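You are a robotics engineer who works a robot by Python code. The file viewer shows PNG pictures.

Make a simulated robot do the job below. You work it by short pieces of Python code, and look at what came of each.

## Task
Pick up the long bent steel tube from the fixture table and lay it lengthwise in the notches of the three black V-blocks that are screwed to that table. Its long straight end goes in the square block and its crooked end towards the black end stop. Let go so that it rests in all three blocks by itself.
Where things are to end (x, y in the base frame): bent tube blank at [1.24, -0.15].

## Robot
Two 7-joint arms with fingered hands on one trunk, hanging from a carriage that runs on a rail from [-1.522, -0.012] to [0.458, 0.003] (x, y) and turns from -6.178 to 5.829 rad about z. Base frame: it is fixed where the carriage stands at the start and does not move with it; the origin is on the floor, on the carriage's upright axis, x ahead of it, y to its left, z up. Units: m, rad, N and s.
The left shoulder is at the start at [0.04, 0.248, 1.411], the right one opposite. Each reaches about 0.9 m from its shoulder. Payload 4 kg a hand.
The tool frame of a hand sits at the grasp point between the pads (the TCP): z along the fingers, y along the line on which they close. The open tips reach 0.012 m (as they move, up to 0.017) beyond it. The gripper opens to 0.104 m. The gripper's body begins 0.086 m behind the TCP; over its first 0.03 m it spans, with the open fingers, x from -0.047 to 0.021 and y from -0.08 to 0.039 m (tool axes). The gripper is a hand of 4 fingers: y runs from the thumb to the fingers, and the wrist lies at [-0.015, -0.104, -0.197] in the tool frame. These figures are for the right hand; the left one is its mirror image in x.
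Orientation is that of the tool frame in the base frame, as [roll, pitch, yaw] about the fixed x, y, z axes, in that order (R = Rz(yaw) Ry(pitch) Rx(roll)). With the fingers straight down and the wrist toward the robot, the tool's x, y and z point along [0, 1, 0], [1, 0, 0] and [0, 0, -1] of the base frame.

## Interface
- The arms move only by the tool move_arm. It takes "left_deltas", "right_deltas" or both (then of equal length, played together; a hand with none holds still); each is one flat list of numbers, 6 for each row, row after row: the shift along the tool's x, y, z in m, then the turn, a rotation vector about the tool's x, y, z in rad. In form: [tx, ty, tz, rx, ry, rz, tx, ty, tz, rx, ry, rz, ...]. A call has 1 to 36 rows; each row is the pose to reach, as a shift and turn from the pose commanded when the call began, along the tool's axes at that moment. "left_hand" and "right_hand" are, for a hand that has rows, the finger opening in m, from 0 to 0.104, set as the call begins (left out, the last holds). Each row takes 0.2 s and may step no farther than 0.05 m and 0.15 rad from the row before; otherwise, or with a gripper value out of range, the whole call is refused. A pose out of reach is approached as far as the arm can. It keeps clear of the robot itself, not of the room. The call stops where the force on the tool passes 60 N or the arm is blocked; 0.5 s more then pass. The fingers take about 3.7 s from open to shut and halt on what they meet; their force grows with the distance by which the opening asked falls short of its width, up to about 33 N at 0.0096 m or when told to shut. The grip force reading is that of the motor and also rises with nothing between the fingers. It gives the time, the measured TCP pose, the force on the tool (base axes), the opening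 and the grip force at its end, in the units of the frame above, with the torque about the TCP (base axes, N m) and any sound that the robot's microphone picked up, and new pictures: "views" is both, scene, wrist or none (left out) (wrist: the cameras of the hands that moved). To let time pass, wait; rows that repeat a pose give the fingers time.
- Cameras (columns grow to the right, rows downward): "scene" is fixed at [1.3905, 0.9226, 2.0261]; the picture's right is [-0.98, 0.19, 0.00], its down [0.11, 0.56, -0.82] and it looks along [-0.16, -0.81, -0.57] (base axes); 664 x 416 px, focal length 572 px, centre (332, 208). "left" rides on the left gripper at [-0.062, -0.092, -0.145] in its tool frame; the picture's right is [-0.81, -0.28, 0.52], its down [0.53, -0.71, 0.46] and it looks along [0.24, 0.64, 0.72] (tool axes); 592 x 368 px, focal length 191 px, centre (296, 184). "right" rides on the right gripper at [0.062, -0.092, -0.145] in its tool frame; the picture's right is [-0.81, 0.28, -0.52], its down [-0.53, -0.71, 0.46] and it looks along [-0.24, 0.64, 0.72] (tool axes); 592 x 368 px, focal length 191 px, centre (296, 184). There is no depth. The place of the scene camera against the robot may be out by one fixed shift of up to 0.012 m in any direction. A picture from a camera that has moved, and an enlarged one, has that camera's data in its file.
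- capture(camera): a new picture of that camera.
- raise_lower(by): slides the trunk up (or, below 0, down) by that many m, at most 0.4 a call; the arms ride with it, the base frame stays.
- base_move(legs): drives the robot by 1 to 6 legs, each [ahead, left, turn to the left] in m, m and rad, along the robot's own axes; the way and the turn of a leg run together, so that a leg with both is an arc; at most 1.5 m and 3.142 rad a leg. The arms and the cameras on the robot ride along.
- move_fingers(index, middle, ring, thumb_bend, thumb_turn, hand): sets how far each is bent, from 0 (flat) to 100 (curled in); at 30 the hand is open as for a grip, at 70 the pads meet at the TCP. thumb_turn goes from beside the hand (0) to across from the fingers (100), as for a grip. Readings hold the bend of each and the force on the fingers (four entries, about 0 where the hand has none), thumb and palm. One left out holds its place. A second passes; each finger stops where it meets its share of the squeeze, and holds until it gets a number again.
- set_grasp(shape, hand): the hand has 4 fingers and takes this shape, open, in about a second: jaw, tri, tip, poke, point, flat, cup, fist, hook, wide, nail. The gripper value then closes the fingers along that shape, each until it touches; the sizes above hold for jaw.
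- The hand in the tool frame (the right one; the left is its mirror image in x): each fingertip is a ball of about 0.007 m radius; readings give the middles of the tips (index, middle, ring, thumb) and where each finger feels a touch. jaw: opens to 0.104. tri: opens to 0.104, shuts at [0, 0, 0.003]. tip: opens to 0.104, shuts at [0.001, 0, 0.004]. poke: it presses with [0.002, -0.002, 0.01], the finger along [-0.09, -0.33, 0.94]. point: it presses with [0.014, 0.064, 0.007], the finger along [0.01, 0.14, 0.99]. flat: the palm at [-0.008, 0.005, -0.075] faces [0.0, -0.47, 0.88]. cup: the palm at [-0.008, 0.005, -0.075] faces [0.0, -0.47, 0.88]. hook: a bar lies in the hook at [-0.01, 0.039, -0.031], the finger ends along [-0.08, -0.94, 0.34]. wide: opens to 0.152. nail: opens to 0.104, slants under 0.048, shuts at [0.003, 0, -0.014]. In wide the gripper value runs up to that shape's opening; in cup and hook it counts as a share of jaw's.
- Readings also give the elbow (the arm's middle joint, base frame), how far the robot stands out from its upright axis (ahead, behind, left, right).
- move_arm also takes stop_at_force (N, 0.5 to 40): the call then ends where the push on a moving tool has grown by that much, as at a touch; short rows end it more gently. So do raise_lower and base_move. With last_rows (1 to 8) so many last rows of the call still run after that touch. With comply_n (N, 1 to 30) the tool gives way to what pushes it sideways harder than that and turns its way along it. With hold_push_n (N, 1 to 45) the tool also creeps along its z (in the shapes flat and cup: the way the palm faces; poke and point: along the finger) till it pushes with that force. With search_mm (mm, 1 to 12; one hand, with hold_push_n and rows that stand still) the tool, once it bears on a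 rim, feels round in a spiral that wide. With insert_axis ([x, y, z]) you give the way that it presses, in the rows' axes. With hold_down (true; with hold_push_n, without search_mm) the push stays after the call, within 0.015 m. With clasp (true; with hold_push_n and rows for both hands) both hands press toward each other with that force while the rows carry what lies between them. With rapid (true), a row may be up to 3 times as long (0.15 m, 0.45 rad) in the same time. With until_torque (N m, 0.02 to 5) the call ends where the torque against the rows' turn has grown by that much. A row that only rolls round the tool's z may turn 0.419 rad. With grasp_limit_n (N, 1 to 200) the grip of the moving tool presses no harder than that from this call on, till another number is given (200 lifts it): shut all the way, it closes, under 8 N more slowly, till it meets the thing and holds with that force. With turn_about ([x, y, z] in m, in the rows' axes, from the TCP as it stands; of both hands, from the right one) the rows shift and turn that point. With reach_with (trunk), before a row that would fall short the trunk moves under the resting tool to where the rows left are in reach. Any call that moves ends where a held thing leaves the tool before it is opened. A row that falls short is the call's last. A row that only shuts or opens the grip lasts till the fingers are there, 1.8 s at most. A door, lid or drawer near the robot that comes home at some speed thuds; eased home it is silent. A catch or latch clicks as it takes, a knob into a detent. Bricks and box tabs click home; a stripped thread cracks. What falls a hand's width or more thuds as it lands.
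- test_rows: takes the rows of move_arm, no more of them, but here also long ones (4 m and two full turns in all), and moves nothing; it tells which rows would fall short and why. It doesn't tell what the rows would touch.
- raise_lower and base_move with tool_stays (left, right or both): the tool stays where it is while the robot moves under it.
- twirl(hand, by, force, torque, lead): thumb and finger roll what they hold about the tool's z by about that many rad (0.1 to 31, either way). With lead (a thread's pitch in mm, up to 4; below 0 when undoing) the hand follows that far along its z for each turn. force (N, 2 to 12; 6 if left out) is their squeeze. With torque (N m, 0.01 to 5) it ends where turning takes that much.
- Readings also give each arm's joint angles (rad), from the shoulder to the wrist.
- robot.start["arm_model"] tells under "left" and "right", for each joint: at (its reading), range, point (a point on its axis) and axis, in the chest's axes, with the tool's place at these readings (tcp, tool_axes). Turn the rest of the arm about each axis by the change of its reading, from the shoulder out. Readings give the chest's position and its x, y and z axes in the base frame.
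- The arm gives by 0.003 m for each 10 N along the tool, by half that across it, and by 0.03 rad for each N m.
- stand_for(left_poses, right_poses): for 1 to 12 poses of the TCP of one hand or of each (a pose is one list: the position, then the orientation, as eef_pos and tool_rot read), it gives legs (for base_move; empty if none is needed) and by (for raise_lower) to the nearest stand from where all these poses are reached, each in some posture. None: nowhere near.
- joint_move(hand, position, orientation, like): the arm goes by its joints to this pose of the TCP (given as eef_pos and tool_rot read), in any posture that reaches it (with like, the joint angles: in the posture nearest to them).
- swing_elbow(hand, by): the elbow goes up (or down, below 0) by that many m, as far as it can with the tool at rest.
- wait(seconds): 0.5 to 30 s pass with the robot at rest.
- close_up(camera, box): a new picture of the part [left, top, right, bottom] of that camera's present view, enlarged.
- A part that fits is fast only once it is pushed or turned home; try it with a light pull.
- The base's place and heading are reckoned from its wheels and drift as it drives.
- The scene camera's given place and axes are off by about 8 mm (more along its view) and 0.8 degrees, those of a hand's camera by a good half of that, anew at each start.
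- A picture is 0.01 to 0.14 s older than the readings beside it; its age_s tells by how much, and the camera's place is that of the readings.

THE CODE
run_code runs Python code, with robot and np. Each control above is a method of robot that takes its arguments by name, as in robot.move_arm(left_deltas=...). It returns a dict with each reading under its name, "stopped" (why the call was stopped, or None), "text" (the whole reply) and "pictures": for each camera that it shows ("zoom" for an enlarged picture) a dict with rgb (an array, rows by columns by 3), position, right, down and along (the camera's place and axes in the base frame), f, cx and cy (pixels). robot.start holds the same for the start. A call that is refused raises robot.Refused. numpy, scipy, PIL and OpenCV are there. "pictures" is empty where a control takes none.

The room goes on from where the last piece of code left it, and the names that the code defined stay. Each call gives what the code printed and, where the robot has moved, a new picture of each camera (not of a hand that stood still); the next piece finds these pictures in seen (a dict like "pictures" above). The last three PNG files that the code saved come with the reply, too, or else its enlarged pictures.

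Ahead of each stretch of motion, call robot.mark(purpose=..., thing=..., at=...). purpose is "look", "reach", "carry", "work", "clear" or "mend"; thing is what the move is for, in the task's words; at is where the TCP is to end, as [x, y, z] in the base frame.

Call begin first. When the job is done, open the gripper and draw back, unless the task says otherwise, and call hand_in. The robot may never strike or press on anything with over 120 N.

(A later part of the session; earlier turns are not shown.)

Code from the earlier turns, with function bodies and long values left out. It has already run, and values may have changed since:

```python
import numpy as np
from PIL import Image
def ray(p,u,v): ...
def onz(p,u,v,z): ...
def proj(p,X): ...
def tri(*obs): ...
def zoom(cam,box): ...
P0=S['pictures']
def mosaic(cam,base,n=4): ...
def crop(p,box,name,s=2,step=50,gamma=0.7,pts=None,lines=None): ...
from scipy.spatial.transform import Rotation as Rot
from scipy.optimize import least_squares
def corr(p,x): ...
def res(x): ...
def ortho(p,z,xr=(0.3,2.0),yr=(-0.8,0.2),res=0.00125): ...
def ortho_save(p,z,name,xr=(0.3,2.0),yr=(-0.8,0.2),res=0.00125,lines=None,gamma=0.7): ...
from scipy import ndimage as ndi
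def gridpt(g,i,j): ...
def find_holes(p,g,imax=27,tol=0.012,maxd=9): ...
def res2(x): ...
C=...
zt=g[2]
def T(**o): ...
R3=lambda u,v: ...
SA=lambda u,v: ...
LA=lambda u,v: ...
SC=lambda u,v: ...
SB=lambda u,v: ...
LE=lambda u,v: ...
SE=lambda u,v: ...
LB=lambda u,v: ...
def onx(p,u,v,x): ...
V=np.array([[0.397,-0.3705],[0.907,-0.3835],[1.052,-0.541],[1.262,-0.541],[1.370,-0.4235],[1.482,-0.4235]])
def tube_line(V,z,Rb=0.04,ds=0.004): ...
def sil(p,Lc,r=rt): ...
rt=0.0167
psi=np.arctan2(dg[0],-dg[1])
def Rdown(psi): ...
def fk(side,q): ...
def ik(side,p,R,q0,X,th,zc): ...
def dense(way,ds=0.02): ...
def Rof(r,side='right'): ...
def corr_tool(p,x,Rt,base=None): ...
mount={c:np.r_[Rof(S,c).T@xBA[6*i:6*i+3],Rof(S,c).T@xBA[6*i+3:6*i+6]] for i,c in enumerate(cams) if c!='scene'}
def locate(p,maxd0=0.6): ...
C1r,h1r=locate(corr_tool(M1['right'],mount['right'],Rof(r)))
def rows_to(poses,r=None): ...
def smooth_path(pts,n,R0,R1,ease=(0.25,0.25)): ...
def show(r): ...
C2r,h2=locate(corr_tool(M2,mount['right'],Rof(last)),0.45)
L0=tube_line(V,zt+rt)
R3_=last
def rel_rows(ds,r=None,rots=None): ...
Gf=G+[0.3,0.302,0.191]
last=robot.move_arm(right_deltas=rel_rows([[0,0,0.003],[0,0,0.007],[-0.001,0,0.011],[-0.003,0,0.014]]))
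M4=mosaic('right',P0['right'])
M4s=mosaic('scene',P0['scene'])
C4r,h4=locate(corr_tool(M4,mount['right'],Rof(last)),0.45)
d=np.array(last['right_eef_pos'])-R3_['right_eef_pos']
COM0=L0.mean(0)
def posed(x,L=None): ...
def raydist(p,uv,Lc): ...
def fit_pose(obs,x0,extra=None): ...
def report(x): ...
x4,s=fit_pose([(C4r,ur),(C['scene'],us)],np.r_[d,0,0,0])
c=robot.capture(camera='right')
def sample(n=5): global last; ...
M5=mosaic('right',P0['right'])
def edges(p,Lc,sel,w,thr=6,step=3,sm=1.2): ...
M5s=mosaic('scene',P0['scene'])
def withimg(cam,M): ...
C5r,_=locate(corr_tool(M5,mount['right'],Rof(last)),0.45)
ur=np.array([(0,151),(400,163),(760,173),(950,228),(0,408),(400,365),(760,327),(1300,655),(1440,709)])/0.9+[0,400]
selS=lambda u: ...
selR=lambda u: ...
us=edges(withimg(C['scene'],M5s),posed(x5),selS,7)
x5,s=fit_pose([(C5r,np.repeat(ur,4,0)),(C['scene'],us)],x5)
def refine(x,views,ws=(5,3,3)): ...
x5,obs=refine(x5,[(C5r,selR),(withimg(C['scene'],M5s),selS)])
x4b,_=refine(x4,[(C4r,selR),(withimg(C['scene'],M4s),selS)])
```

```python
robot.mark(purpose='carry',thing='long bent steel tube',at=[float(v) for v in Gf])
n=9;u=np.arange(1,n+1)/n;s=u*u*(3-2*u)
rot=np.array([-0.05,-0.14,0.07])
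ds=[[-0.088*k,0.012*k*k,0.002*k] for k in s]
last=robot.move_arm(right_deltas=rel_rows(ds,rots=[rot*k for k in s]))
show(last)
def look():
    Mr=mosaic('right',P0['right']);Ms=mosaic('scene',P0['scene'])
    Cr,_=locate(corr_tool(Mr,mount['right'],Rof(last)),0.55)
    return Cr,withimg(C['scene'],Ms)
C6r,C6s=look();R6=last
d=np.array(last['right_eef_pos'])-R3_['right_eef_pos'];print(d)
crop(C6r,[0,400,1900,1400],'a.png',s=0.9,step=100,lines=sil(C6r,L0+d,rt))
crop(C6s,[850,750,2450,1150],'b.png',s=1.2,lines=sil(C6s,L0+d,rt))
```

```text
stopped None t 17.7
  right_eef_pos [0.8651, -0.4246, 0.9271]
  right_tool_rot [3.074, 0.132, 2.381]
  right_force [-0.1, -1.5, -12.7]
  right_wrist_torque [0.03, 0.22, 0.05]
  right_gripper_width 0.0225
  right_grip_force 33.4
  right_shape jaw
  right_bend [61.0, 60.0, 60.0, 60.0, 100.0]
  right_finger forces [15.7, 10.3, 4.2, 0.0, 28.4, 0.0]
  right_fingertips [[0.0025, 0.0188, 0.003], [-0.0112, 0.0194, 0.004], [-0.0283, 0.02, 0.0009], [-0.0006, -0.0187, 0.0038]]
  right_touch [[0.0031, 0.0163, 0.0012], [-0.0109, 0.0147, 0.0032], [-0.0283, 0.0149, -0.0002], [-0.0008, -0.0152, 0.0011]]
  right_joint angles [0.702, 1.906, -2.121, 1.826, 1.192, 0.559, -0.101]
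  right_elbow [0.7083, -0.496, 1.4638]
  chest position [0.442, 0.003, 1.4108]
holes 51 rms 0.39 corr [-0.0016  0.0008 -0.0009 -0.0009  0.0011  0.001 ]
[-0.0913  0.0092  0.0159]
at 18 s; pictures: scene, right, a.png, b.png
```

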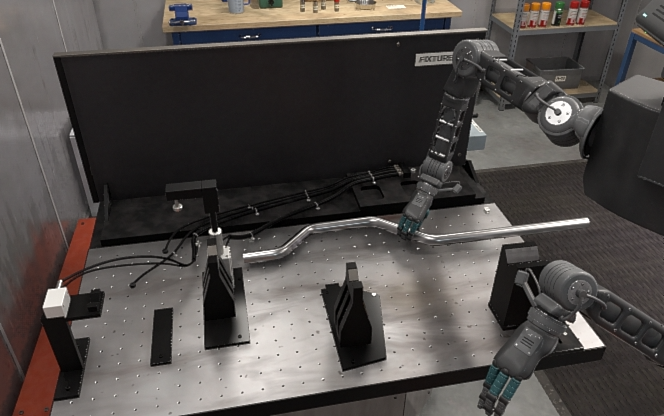

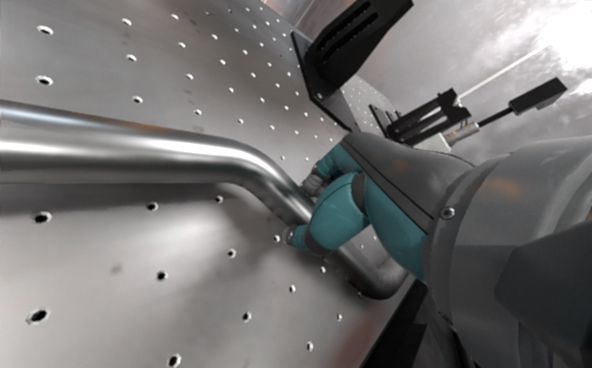

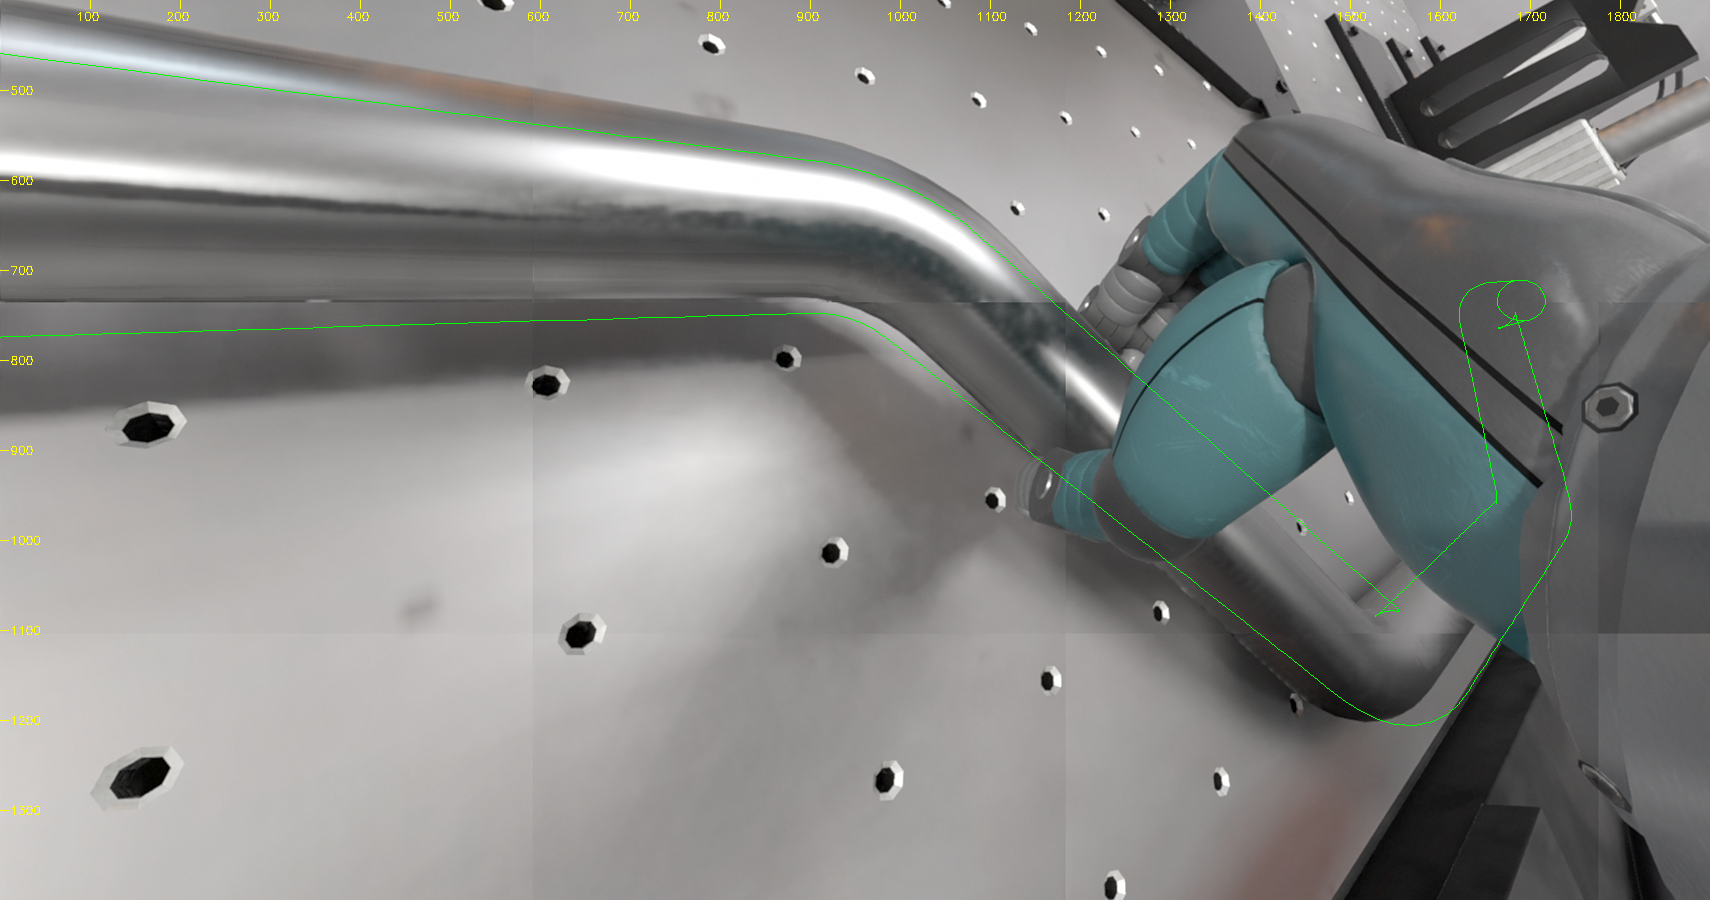

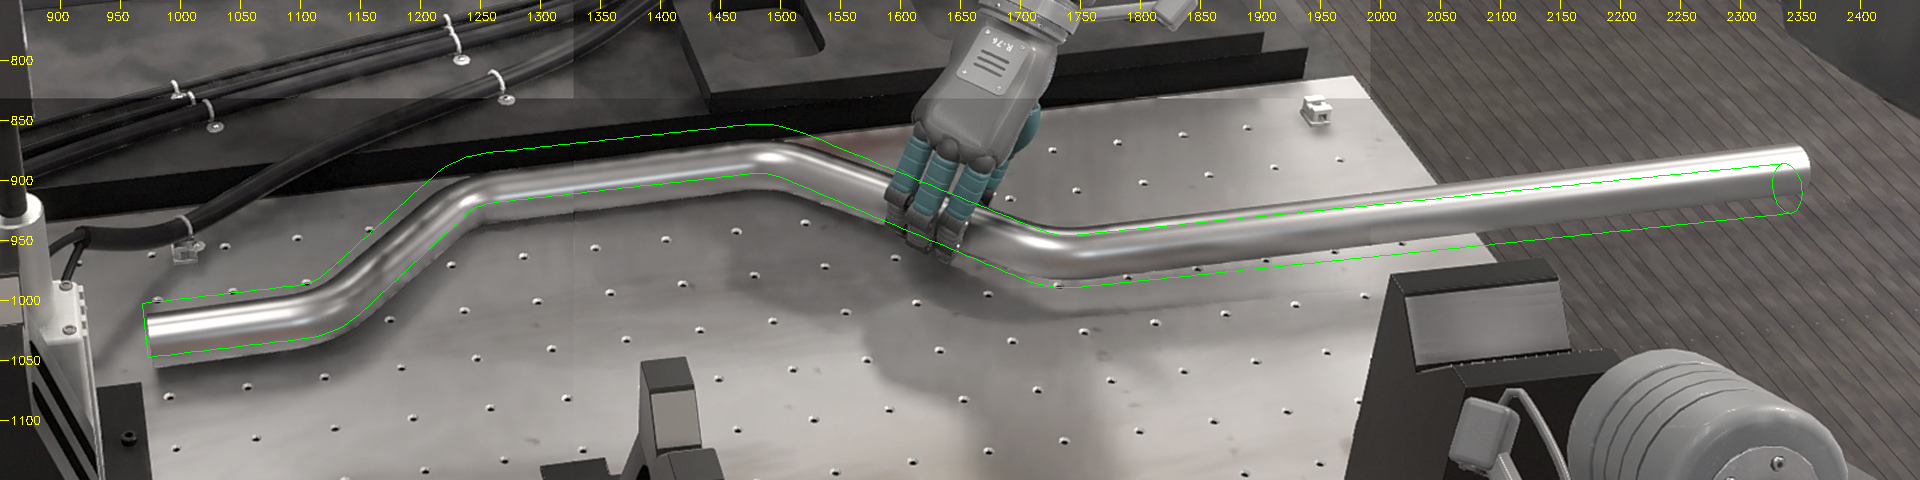

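```python
sample(6);show(last)
C7r,C7s=look()
crop(C7s,[850,750,2450,1150],'b.png',s=1.2,lines=sil(C6s,L0+d,rt))
crop(C7r,[0,400,1900,1400],'a.png',s=0.9,step=100,lines=sil(C6r,L0+d,rt))
z=zoom('scene',[375,200,445,250]);Image.fromarray(((z['rgb']/255.)**0.6*255).astype(np.uint8)).resize((1328,832),Image.BICUBIC).save('c.png')
```

```text
[[  0.5   -0.24 -13.38]
 [ -0.42  -0.21 -12.78]
 [ -0.38  -0.18 -12.92]
 [  0.11  -0.58 -13.03]
 [  0.18  -0.62 -12.89]
 [  0.03  -0.15 -12.44]]
[[ 0.03  0.15 -0.18]
 [-0.02  0.17 -0.02]
 [-0.04  0.18 -0.09]
 [-0.03  0.12 -0.08]
 [-0.04  0.13 -0.09]
 [-0.05  0.09 -0.11]]
[[16.3  9.9  4.3  0.  29.5  0. ]
 [14.7 10.3  5.1  0.  28.5  0.1]
 [15.4 10.3  4.9  0.  29.2  0. ]
 [15.3 10.2  5.1  0.  29.3  0. ]
 [15.3 10.2  5.1  0.1 29.3  0. ]
 [15.4 10.2  5.1  0.  29.3  0.1]]
mean [  0.    -0.33 -12.91] [-0.025  0.14  -0.095]
stopped None t 20.7
  right_eef_pos [0.8643, -0.4239, 0.9261]
  right_tool_rot [3.078, 0.138, 2.384]
  right_force [-0.4, 0.0, -13.1]
  right_mean force [0.03, -0.15, -12.44]
  right_wrist_torque [-0.05, 0.09, -0.11]
  right_gripper_width 0.0216
  right_grip_force 33.0
  right_shape jaw
  right_bend [62.0, 61.0, 60.0, 60.0, 100.0]
  right_finger forces [15.4, 10.2, 5.1, 0.0, 29.3, 0.1]
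  right_fingertips [[0.0082, 0.0185, 0.0031], [-0.0112, 0.0194, 0.004], [-0.0283, 0.02, 0.0009], [-0.0006, -0.0187, 0.0038]]
  right_touch [[0.0077, 0.0156, 0.0005], [-0.0108, 0.0149, 0.0018], [-0.0276, 0.0148, -0.0002], [-0.0013, -0.0152, 0.0012]]
  right_joint angles [0.703, 1.906, -2.122, 1.826, 1.196, 0.559, -0.11]
  right_elbow [0.7083, -0.4903, 1.462]
  chest position [0.442, 0.003, 1.4108]
holes 51 rms 0.3 corr [-0.0015  0.0009 -0.001   0.0003 -0.0003 -0.0008]
at 21 s; pictures: scene, b.png, a.png, c.png
```

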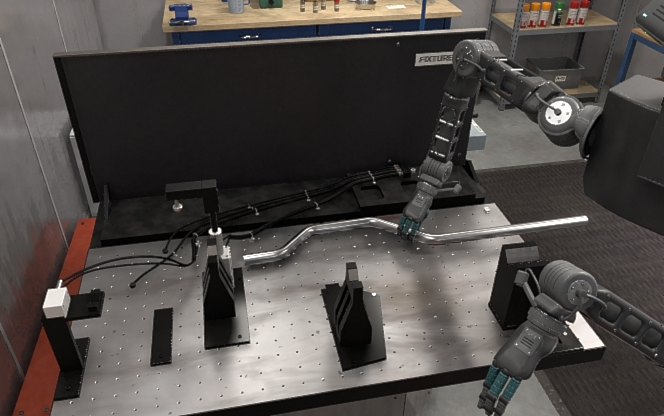

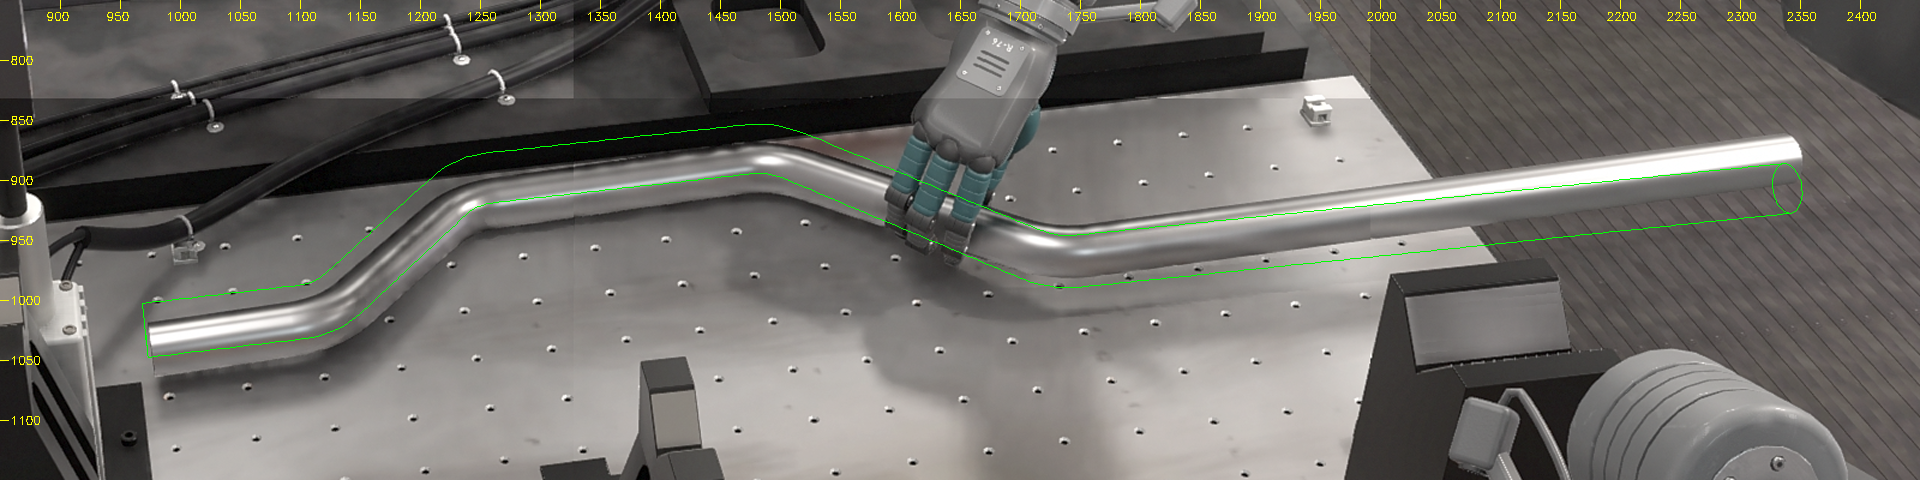

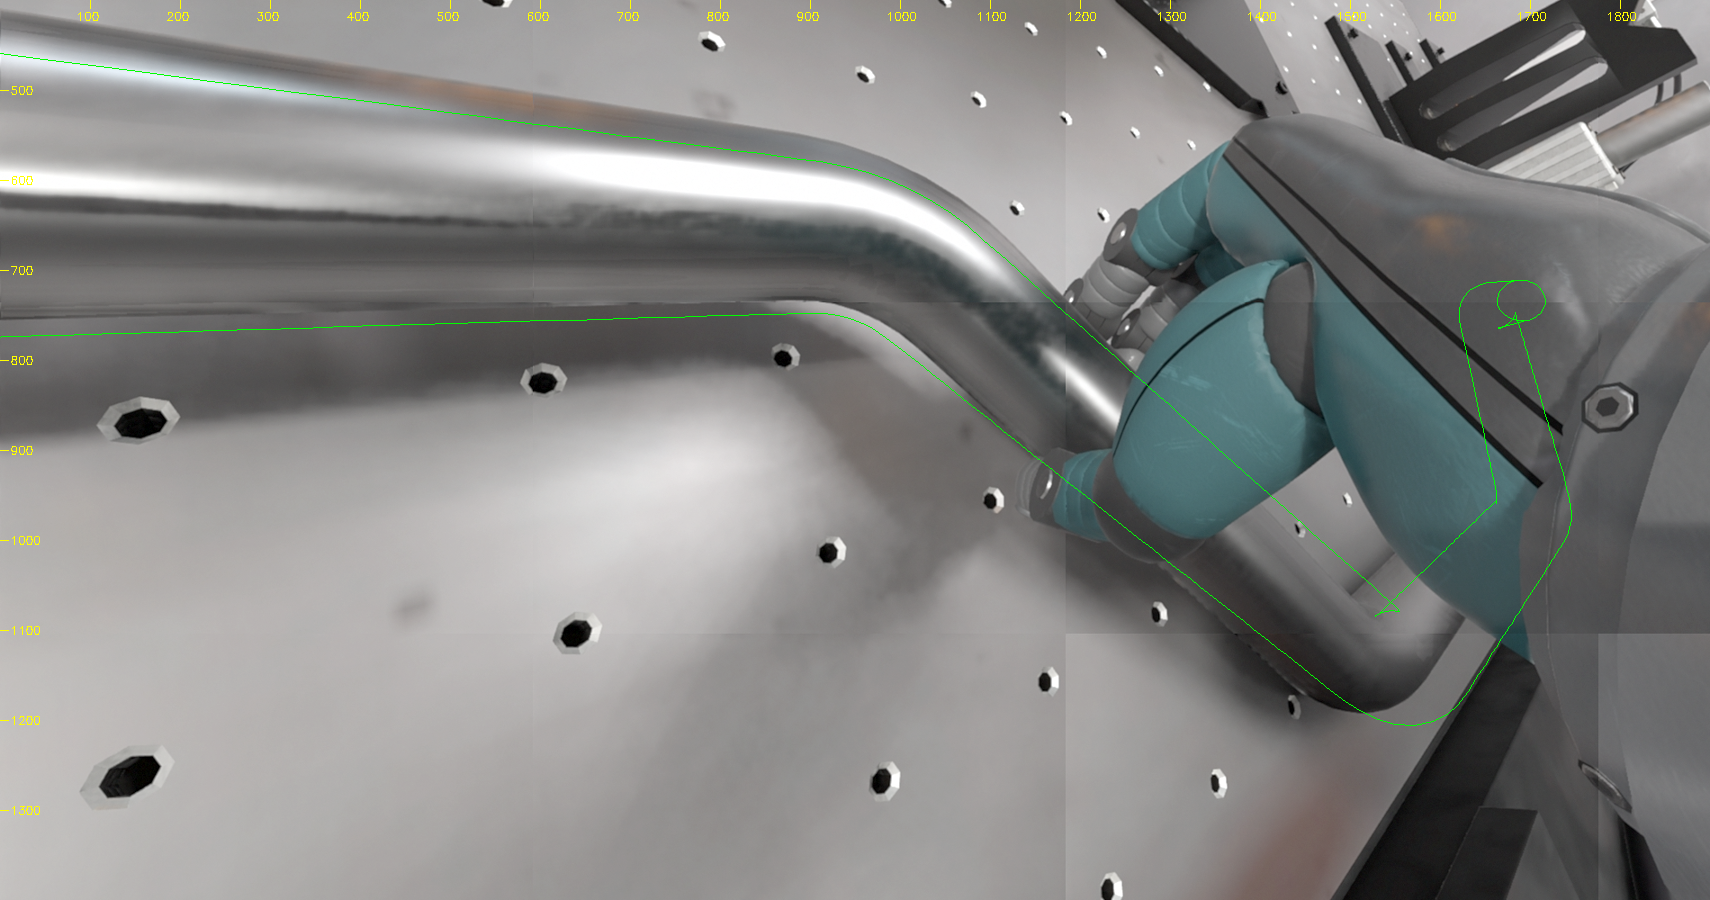

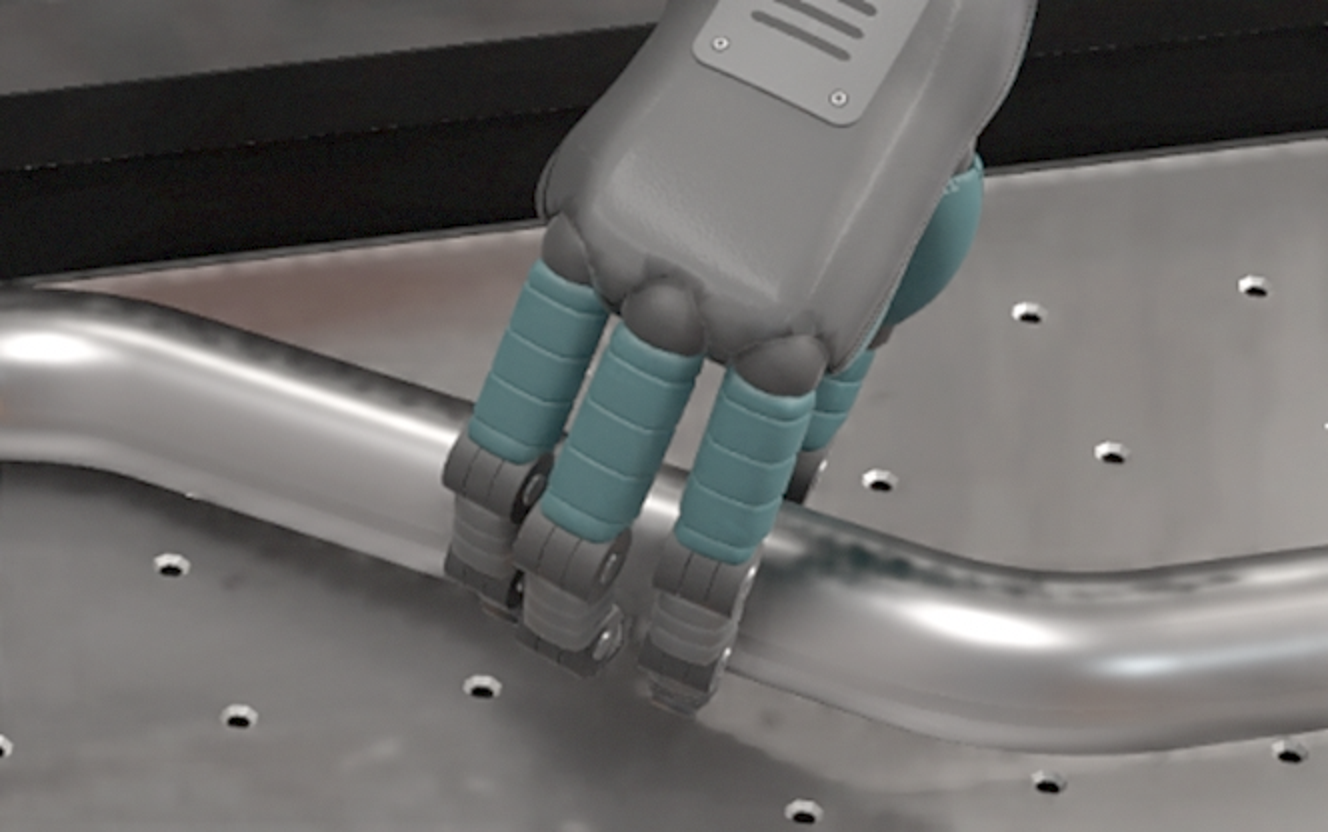

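```python
selS0=lambda u:u[0]>945
selR0=lambda u:True
selR2=lambda u: u[0]<1080 or (u[1]>1040 and 1340<u[0]<1580)
views0=[(C['scene'],selS0),(C['left'],selR0),(C['right'],selR0),(C2r,selR2),(C1r,lambda u:u[1]>1050)]
Vm=V.copy();Rb=0.04;zc=zt+rt
for w in (6,4,3):
    Lc=tube_line(Vm,zc,Rb)
    obs=[(p,edges(p,Lc,sel,w+(3 if p is C2r else 0),thr=4,step=2)) for p,sel in views0]
    def f(x):
        Vx=x[:12].reshape(6,2);Lx=tube_line(Vx,x[13],x[14],ds=0.004)
        return np.concatenate([(raydist(p,uv,Lx)-x[12])/0.0004 for p,uv in obs if len(uv)]+[(x[:12]-V.ravel())/0.003])
    s=least_squares(f,np.r_[Vm.ravel(),rt,zc,Rb],loss='cauchy',x_scale=0.001,diff_step=1e-4)
    Vm=s.x[:12].reshape(6,2);rt,zc,Rb=s.x[12:]
    print([len(o[1]) for o in obs],np.median(np.abs(s.fun)).round(2),rt,zc,Rb)
print(Vm.round(4))
Lc=tube_line(Vm,zc,Rb)
crop(C2r,[0,600,1700,1250],'a.png',s=1.0,step=100,lines=sil(C2r,Lc,rt),pts=obs[3][1])
crop(C['scene'],[800,820,2300,1120],'b.png',s=1.3,lines=sil(C['scene'],Lc,rt),pts=obs[0][1])
```

```text
[268, 157, 274, 63, 58] 0.66 0.016830996751384122 0.9149798100778491 0.05567304135055557
[228, 169, 245, 67, 63] 0.5 0.01684148332905156 0.9150502341788137 0.056992014617077154
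[167, 171, 249, 66, 59] 0.3 0.01685138535893073 0.9151003568065917 0.056827934955406736
[[ 0.3978 -0.3703]
 [ 0.9071 -0.3828]
 [ 1.0482 -0.541 ]
 [ 1.2643 -0.5399]
 [ 1.3682 -0.4236]
 [ 1.4821 -0.4226]]
at 21 s; pictures: a.png, b.png
```

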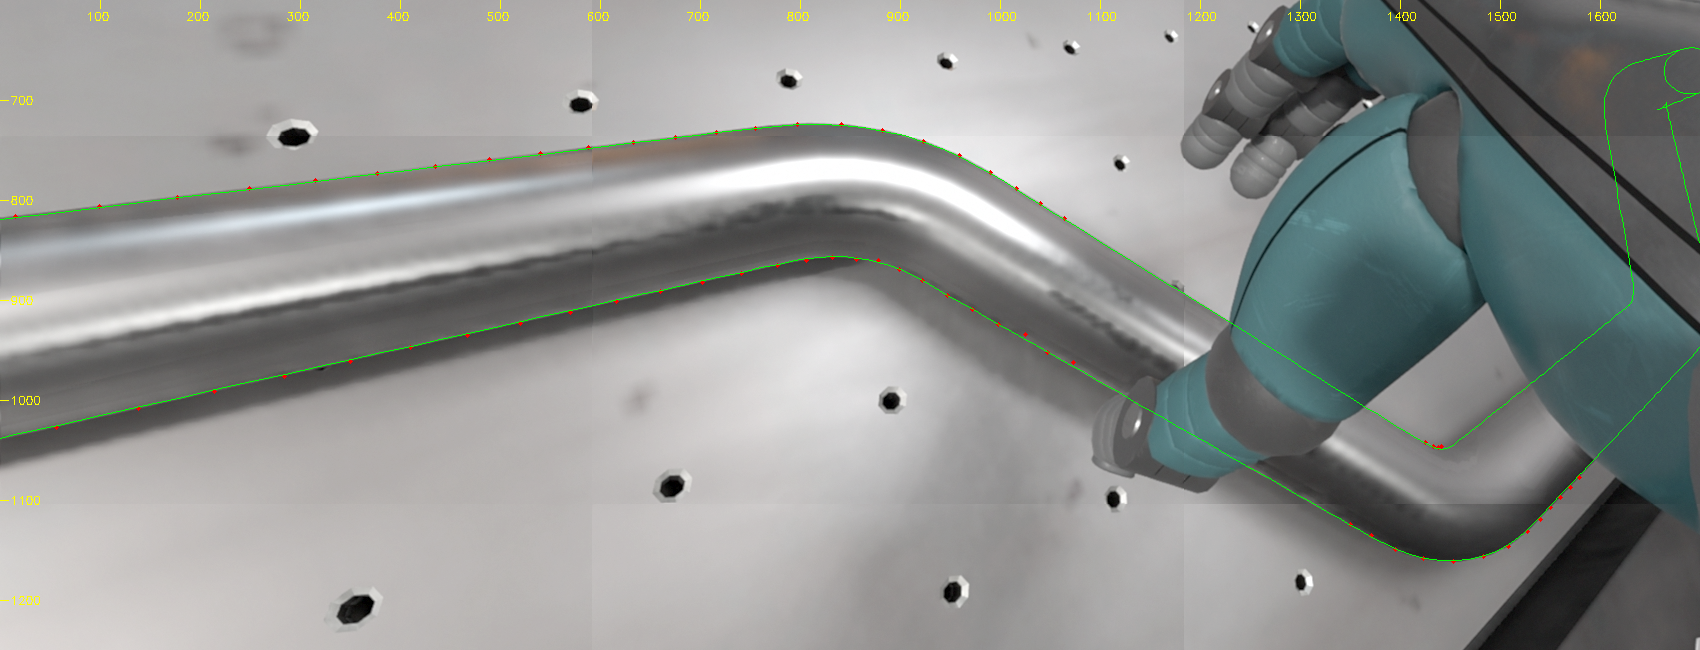

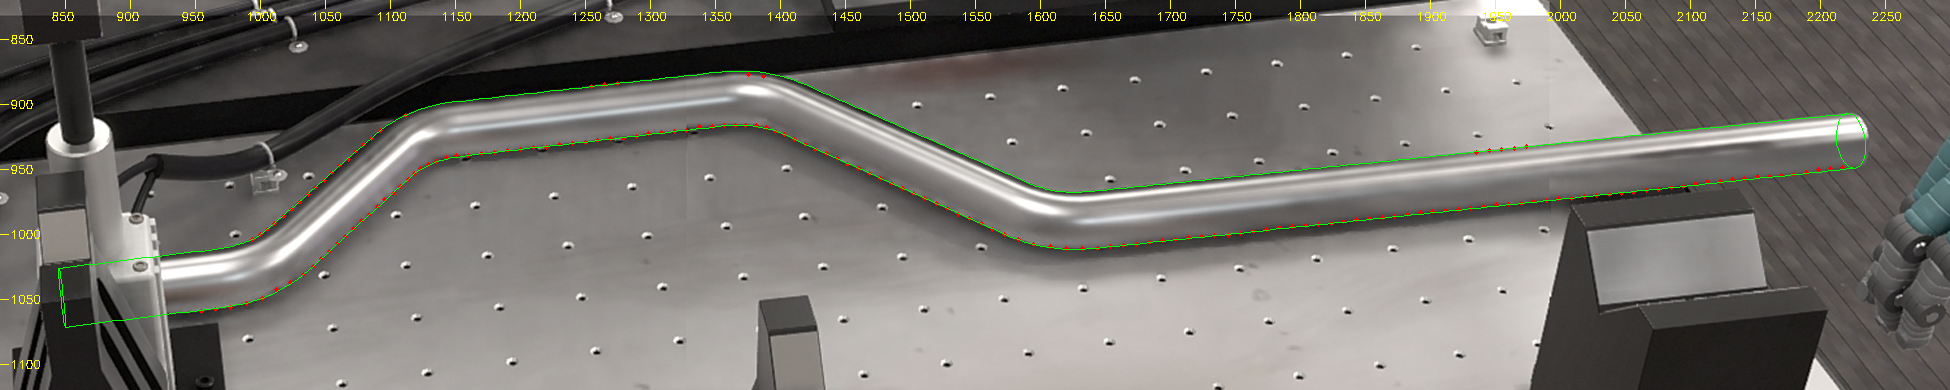

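```python
V=Vm.copy();V[0,0]=0.397;rt=0.01685
L0=tube_line(V,zt+rt,Rb);COM0=L0.mean(0);print(COM0)
x4c,_=refine(x4,[(C4r,selR),(withimg(C['scene'],M4s),selS)],ws=(7,5,3,2.5));report(x4c)
x5c,_=refine(x5,[(C5r,selR),(withimg(C['scene'],M5s),selS)],ws=(7,5,3,2.5));report(x5c)
selS6=lambda u: not(1580<u[0]<1700)
selR6=lambda u: u[0]<1120 or (u[1]>1040 and 1310<u[0]<1630)
ur6=np.array([(40,2),(400,62),(800,132),(930,185),(0,299),(400,299),(780,296),(900,335),(1250,660),(1370,721)])/0.9+[0,400]
us6=np.array([(1795,146),(1795,198),(1300,258),(1060,286),(770,190),(490,223),(300,348),(160,366),(170,311)])/1.2+[850,750]
ur7=np.array([(0,12),(400,73),(800,135),(930,187),(0,318),(400,309),(780,300),(900,338),(1250,652),(1370,712)])/0.9+[0,400]
us7=np.array([(1790,135),(1790,186),(1300,255),(1060,286),(770,193),(490,227),(300,355),(160,374),(170,318)])/1.2+[850,750]
x6,_=fit_pose([(C6r,ur6),(C6s,us6)],np.r_[d,0.05,0.02,0]);x6,o6=refine(x6,[(C6r,selR6),(C6s,selS6)],ws=(5,3,2.5));report(x6)
x7,_=fit_pose([(C7r,ur7),(C7s,us7)],x6);x7,o7=refine(x7,[(C7r,selR6),(C7s,selS6)],ws=(5,3,2.5));report(x7)
crop(C7r,[0,400,1900,1400],'a.png',s=0.9,step=100,lines=sil(C7r,posed(x7),rt),pts=o7[0][1])
crop(C7s,[850,750,2450,1150],'b.png',s=1.2,lines=sil(C7s,posed(x7),rt),pts=o7[1][1])
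```

```text
[ 0.95609676 -0.43831788  0.91491708]
n [16, 112] median 0.63
pose [-0.0002 -0.0022  0.0129  0.0318  0.0422 -0.0344]
[[ 0.4    -0.3537  0.9538]
 [ 0.9089 -0.3833  0.9317]
 [ 1.0442 -0.5462  0.9207]
 [ 1.2601 -0.5523  0.9115]
 [ 1.3678 -0.4397  0.9107]
 [ 1.4817 -0.4425  0.9059]]
n [21, 111] median 0.57
pose [-0.0001 -0.0025  0.0128  0.0301  0.0419 -0.0555]
[[ 0.4021 -0.3423  0.9536]
 [ 0.9102 -0.3827  0.9315]
 [ 1.0421 -0.5484  0.9208]
 [ 1.2578 -0.5591  0.9116]
 [ 1.3679 -0.4488  0.9106]
 [ 1.4817 -0.454   0.9057]]
n [33, 121] median 0.63
pose [-0.0909  0.0102  0.015   0.0942  0.0176 -0.0032]
[[ 0.3064 -0.3591  0.9463]
 [ 0.8164 -0.3727  0.9361]
 [ 0.9568 -0.5306  0.9187]
 [ 1.173  -0.53    0.9149]
 [ 1.2772 -0.4145  0.924 ]
 [ 1.3912 -0.4137  0.9221]]
n [37, 119] median 0.2
pose [-0.0904  0.01    0.0158  0.1086  0.0173  0.0196]
[[ 0.3055 -0.3722  0.9472]
 [ 0.8157 -0.3741  0.9376]
 [ 0.9597 -0.5285  0.9181]
 [ 1.1757 -0.5229  0.9147]
 [ 1.2774 -0.4052  0.9257]
 [ 1.3913 -0.4019  0.9239]]
at 21 s; pictures: a.png, b.png
```

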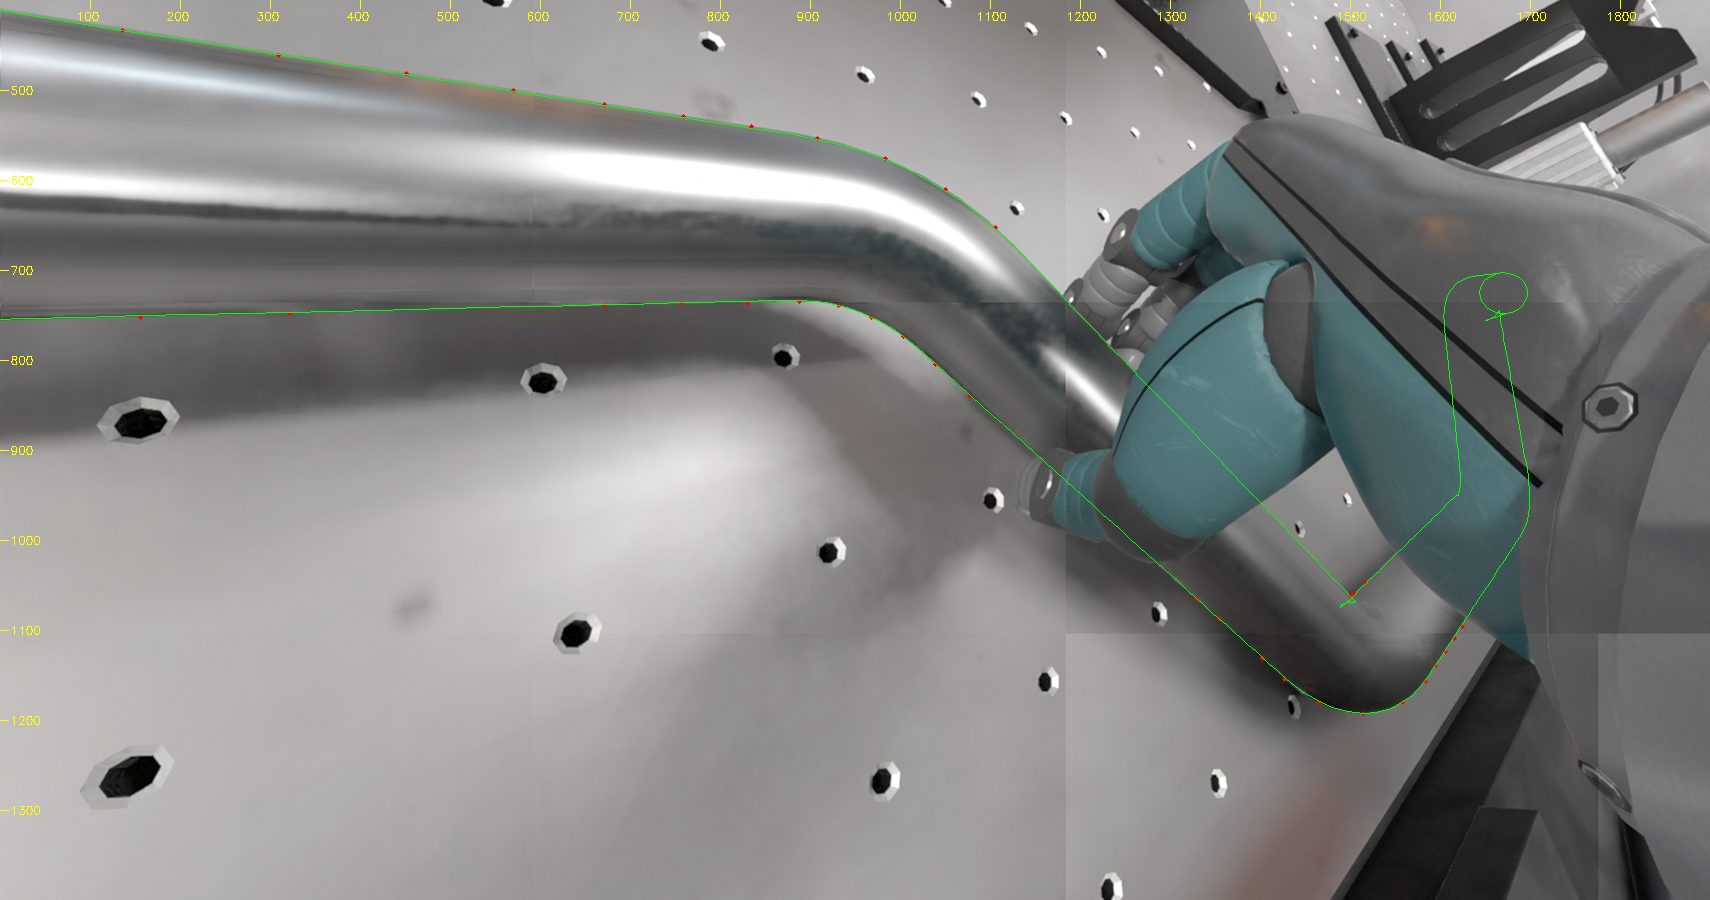

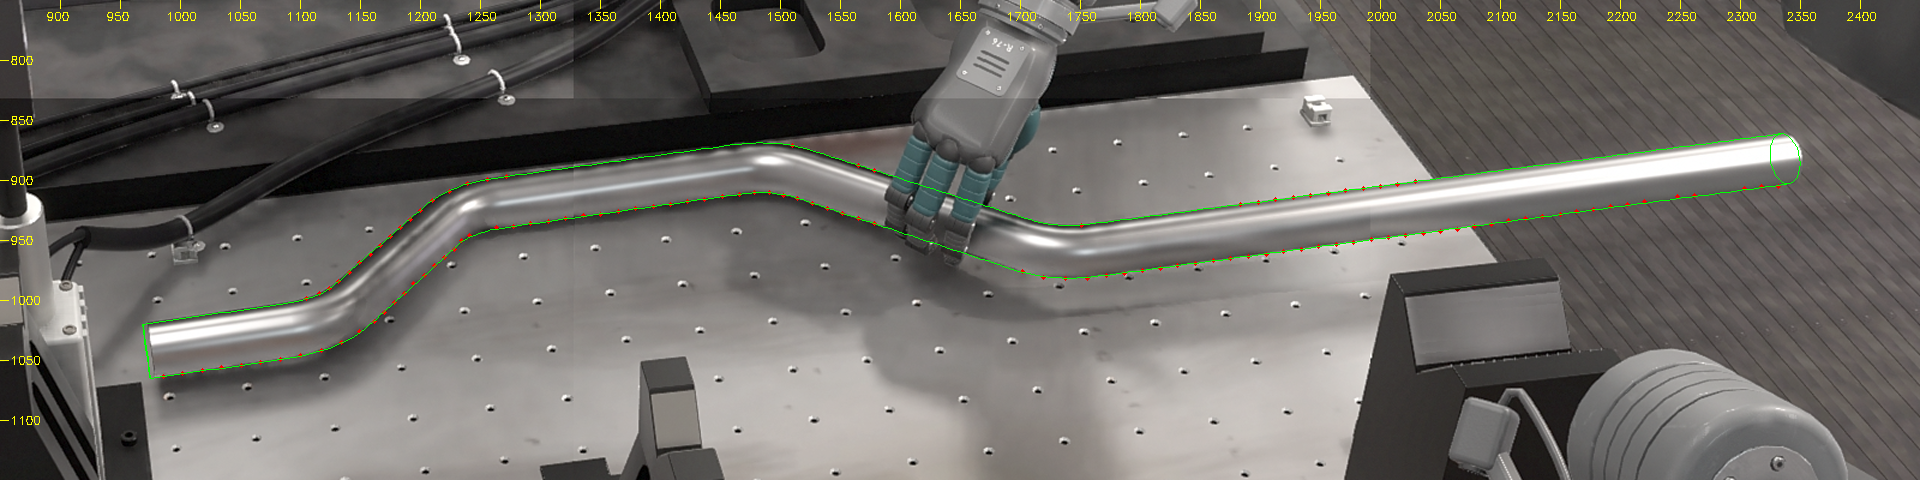

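```python
def Rleft(phi,t=np.array([1.,0,0])):
    x=t/np.linalg.norm(t);z=np.array([0,-np.sin(phi),-np.cos(phi)]);z=z-x*(x@z);z/=np.linalg.norm(z)
    return np.stack([x,np.cross(z,x),z],1)
def rows_side(side,poses,r=None):
    r=r or last;p0=np.array(r[side+'_eef_pos']);R0=Rof(r,side);out=[]
    for p,R in poses:
        out+=list(R0.T@(np.array(p)-p0))+list(Rot.from_matrix(R0.T@R).as_rotvec())
    return [float(v) for v in out]
K7=posed(x7,np.c_[V,np.full(6,zt+rt)]);t7=(K7[1]-K7[0])/np.linalg.norm(K7[1]-K7[0])
pl0=np.array(last['left_eef_pos']);Rl0=Rof(last,'left')
Xb,thb,zb=0.442,0.536,1.4108
for sl in (0.09,0.13):
  for phi in (0.5,0.8,1.05):
    pg=K7[0]+t7*sl;Rl=Rleft(phi,t7)
    pts=[pl0,[0.64,0.15,1.08],[0.45,-0.1,1.02],pg-0.06*Rl[:,2],pg]
    path=smooth_path(pts,30,Rl0,Rl,ease=(0.1,0.1))
    rv=Rot.from_matrix(Rl0.T@Rl).as_rotvec()
    path=[(p,Rl0@Rot.from_rotvec(rv*min(1,(i+1)/20)).as_matrix()) for i,(p,_) in enumerate(path)]
    t=robot.test_rows(left_deltas=rows_side('left',path));print(sl,phi,t['text'])
    q=np.array(last['left_joint angles'])
    for i,(p,R) in enumerate(path):
        q,e,el=ik('left',p,R,q,Xb,thb,zb)
        if i in(14,29): print('   ',q.round(2),round(e,3),el.round(2))
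```

```text
0.09 0.5 left hand would fall short: row 11, 12, 13, 14, 15, 16, 17 (row 11: joint 4 at its end (1 is at the shoulder); short by 0.011 m and 0.035 rad; another posture of the arm reaches the last pose; with reach_with the robot looks for a place from which the rows are in reach)
left fingertips at the last pose, as now bent (base frame): [[0.389, -0.424, 0.972], [0.406, -0.425, 0.971], [0.423, -0.425, 0.975], [0.394, -0.321, 0.917]]
    [-0.68  0.42 -0.46  2.51  0.94 -1.22 -1.  ] 0.755 [0.14 0.25 1.16]
    [-0.76 -0.1  -1.24  1.46  0.43 -0.75 -1.45] 0.0 [0.2  0.07 1.17]
0.09 0.8 every row is in reach
left fingertips at the last pose, as now bent (base frame): [[0.389, -0.414, 0.986], [0.406, -0.416, 0.986], [0.423, -0.414, 0.989], [0.394, -0.332, 0.903]]
    [-0.37  0.93 -0.74  2.43  1.5  -0.61 -1.1 ] 0.0 [0.18 0.42 1.21]
    [-0.49 -0.02 -1.4   1.35  1.23 -0.59 -1.82] 0.0 [0.24 0.13 1.12]
0.09 1.05 every row is in reach
left fingertips at the last pose, as now bent (base frame): [[0.389, -0.403, 0.996], [0.406, -0.405, 0.996], [0.423, -0.402, 0.998], [0.394, -0.344, 0.895]]
    [-0.56  0.79 -0.54  2.31  1.85 -0.77 -1.47] 0.0 [0.15 0.37 1.19]
    [-0.57 -0.1  -1.18  1.15  1.57 -0.89 -2.33] 0.0 [0.24 0.1  1.14]
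0.13 0.5 left hand would fall short: row 11, 12, 13, 14, 15, 16, 17, 18 (row 11: joint 4 at its end (1 is at the shoulder); short by 0.008 m and 0.017 rad; another posture of the arm reaches the last pose; with reach_with the robot looks for a place from which the rows are in reach)
left fingertips at the last pose, as now bent (base frame): [[0.429, -0.424, 0.971], [0.446, -0.426, 0.971], [0.463, -0.425, 0.974], [0.434, -0.321, 0.916]]
    [-0.7   0.4  -0.43  2.51  0.95 -1.24 -1.03] 0.999 [0.14 0.24 1.16]
    [-0.74 -0.18 -1.19  1.42  0.44 -0.82 -1.48] 0.0 [0.22 0.06 1.17]
0.13 0.8 every row is in reach
left fingertips at the last pose, as now bent (base frame): [[0.429, -0.414, 0.986], [0.446, -0.416, 0.985], [0.463, -0.414, 0.988], [0.434, -0.332, 0.902]]
    [-0.38  0.95 -0.72  2.43  1.52 -0.62 -1.12] 0.0 [0.17 0.42 1.21]
    [-0.44 -0.08 -1.37  1.32  1.23 -0.64 -1.79] 0.0 [0.26 0.12 1.12]
0.13 1.05 every row is in reach
left fingertips at the last pose, as now bent (base frame): [[0.429, -0.403, 0.995], [0.446, -0.405, 0.995], [0.464, -0.402, 0.997], [0.434, -0.344, 0.894]]
    [-0.57  0.79 -0.52  2.32  1.86 -0.78 -1.48] 0.0 [0.14 0.37 1.2 ]
    [-0.52 -0.16 -1.16  1.11  1.57 -0.91 -2.28] 0.0 [0.27 0.09 1.13]
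at 21 s; pictures: scene
```

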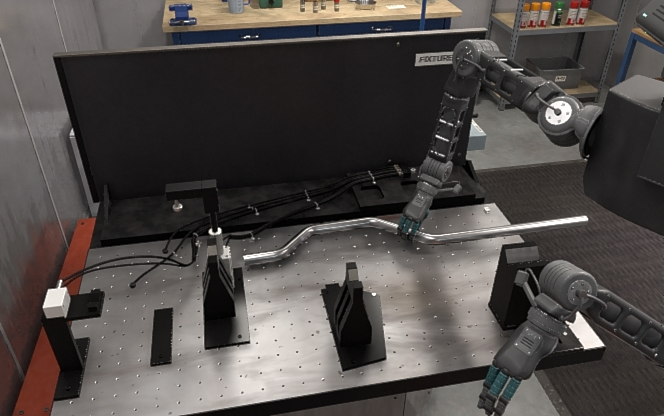

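```python
t0=np.r_[(V[1]-V[0])/np.linalg.norm(V[1]-V[0]),0];E0=np.r_[V[0],zt+rt]
pr_now=np.array(last['right_eef_pos']);Rr_now=Rof(last)
def unposed(x,P): return Rot.from_rotvec(x[3:6]).inv().apply(P-COM0-x[:3])+COM0
pr0=unposed(x7,pr_now);print('right TCP in tube frame',pr0)
cw=np.array([[-0.09,0.01,0.05],[-0.09,0.08,0.13],[-0.085,0.16,0.21],[-0.045,0.225,0.25],[0.1,0.292,0.255],[0.298,0.302,0.24]])
cp=[p for p,_ in smooth_path(cw,16,np.eye(3),np.eye(3),ease=(0,0))]+[np.array([0.3,0.302,0.191])]
for sl in (0.12,):
  for phi in (0.8,0.95,1.1):
    for up in (0,0.06,0.1):
        pg=K7[0]+t7*sl;Rl=Rleft(phi,t7)
        pts=[pl0,[0.64,0.15,1.06],[0.45,-0.1,1.01],pg-0.06*Rl[:,2],pg]
        path=smooth_path(pts,15,Rl0,Rl,ease=(0.1,0.1));rv=Rot.from_matrix(Rl0.T@Rl).as_rotvec()
        pathL=[(p,Rl0@Rot.from_rotvec(rv*min(1,(i+1)/10)).as_matrix()) for i,(p,_) in enumerate(path)]
        pathR=[(pr_now,Rr_now)]*15
        for c in cp:
            pathL.append((E0+t0*sl+c-[0,0,up],Rleft(phi,t0)));pathR.append((pr0+c-[0,0,up],Rdown(psi+0.04)))
        t=robot.test_rows(left_deltas=rows_side('left',pathL),right_deltas=rows_side('right',pathR))
        print(sl,phi,up,[l for l in t['text'].split('\n') if 'fingertips' not in l])
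```

```text
right TCP in tube frame [ 0.95484817 -0.4344086   0.90978866]
0.12 0.8 0 ["left hand would fall short: row 22, 23, 24, 25, 26, 27, 28, 29, 30, 31 (row 22: the arm would meet the robot's body; short by 0.022 m and 0.0 rad; another posture of the arm reaches the last pose; with reach_with the robot looks for a place from which the rows are in reach)", 'right hand would fall short: row 22 (row 22: joint 4 at its end (1 is at the shoulder); short by 0.043 m and 0.0 rad; another posture of the arm reaches the last pose; with reach_with the robot looks for a place from which the rows are in reach)']
0.12 0.8 0.06 ['every row is in reach']
0.12 0.8 0.1 ['every row is in reach']
0.12 0.95 0 ["left hand would fall short: row 24, 25, 26, 27, 28, 29 (row 24: the arm would meet the robot's body; short by 0.014 m and 0.0 rad; another posture of the arm reaches the last pose; with reach_with the robot looks for a place from which the rows are in reach)", 'right hand would fall short: row 22 (row 22: joint 4 at its end (1 is at the shoulder); short by 0.043 m and 0.0 rad; another posture of the arm reaches the last pose; with reach_with the robot looks for a place from which the rows are in reach)']
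0.12 0.95 0.06 ['every row is in reach']
0.12 0.95 0.1 ['every row is in reach']
0.12 1.1 0 ["left hand would fall short: row 24, 25, 26, 27, 28 (row 24: the arm would meet the robot's body; short by 0.008 m and 0.0 rad; another posture of the arm reaches the last pose; with reach_with the robot looks for a place from which the rows are in reach)", 'right hand would fall short: row 22 (row 22: joint 4 at its end (1 is at the shoulder); short by 0.043 m and 0.0 rad; another posture of the arm reaches the last pose; with reach_with the robot looks for a place from which the rows are in reach)']
0.12 1.1 0.06 ['every row is in reach']
0.12 1.1 0.1 ['every row is in reach']
at 21 s; pictures: scene
```

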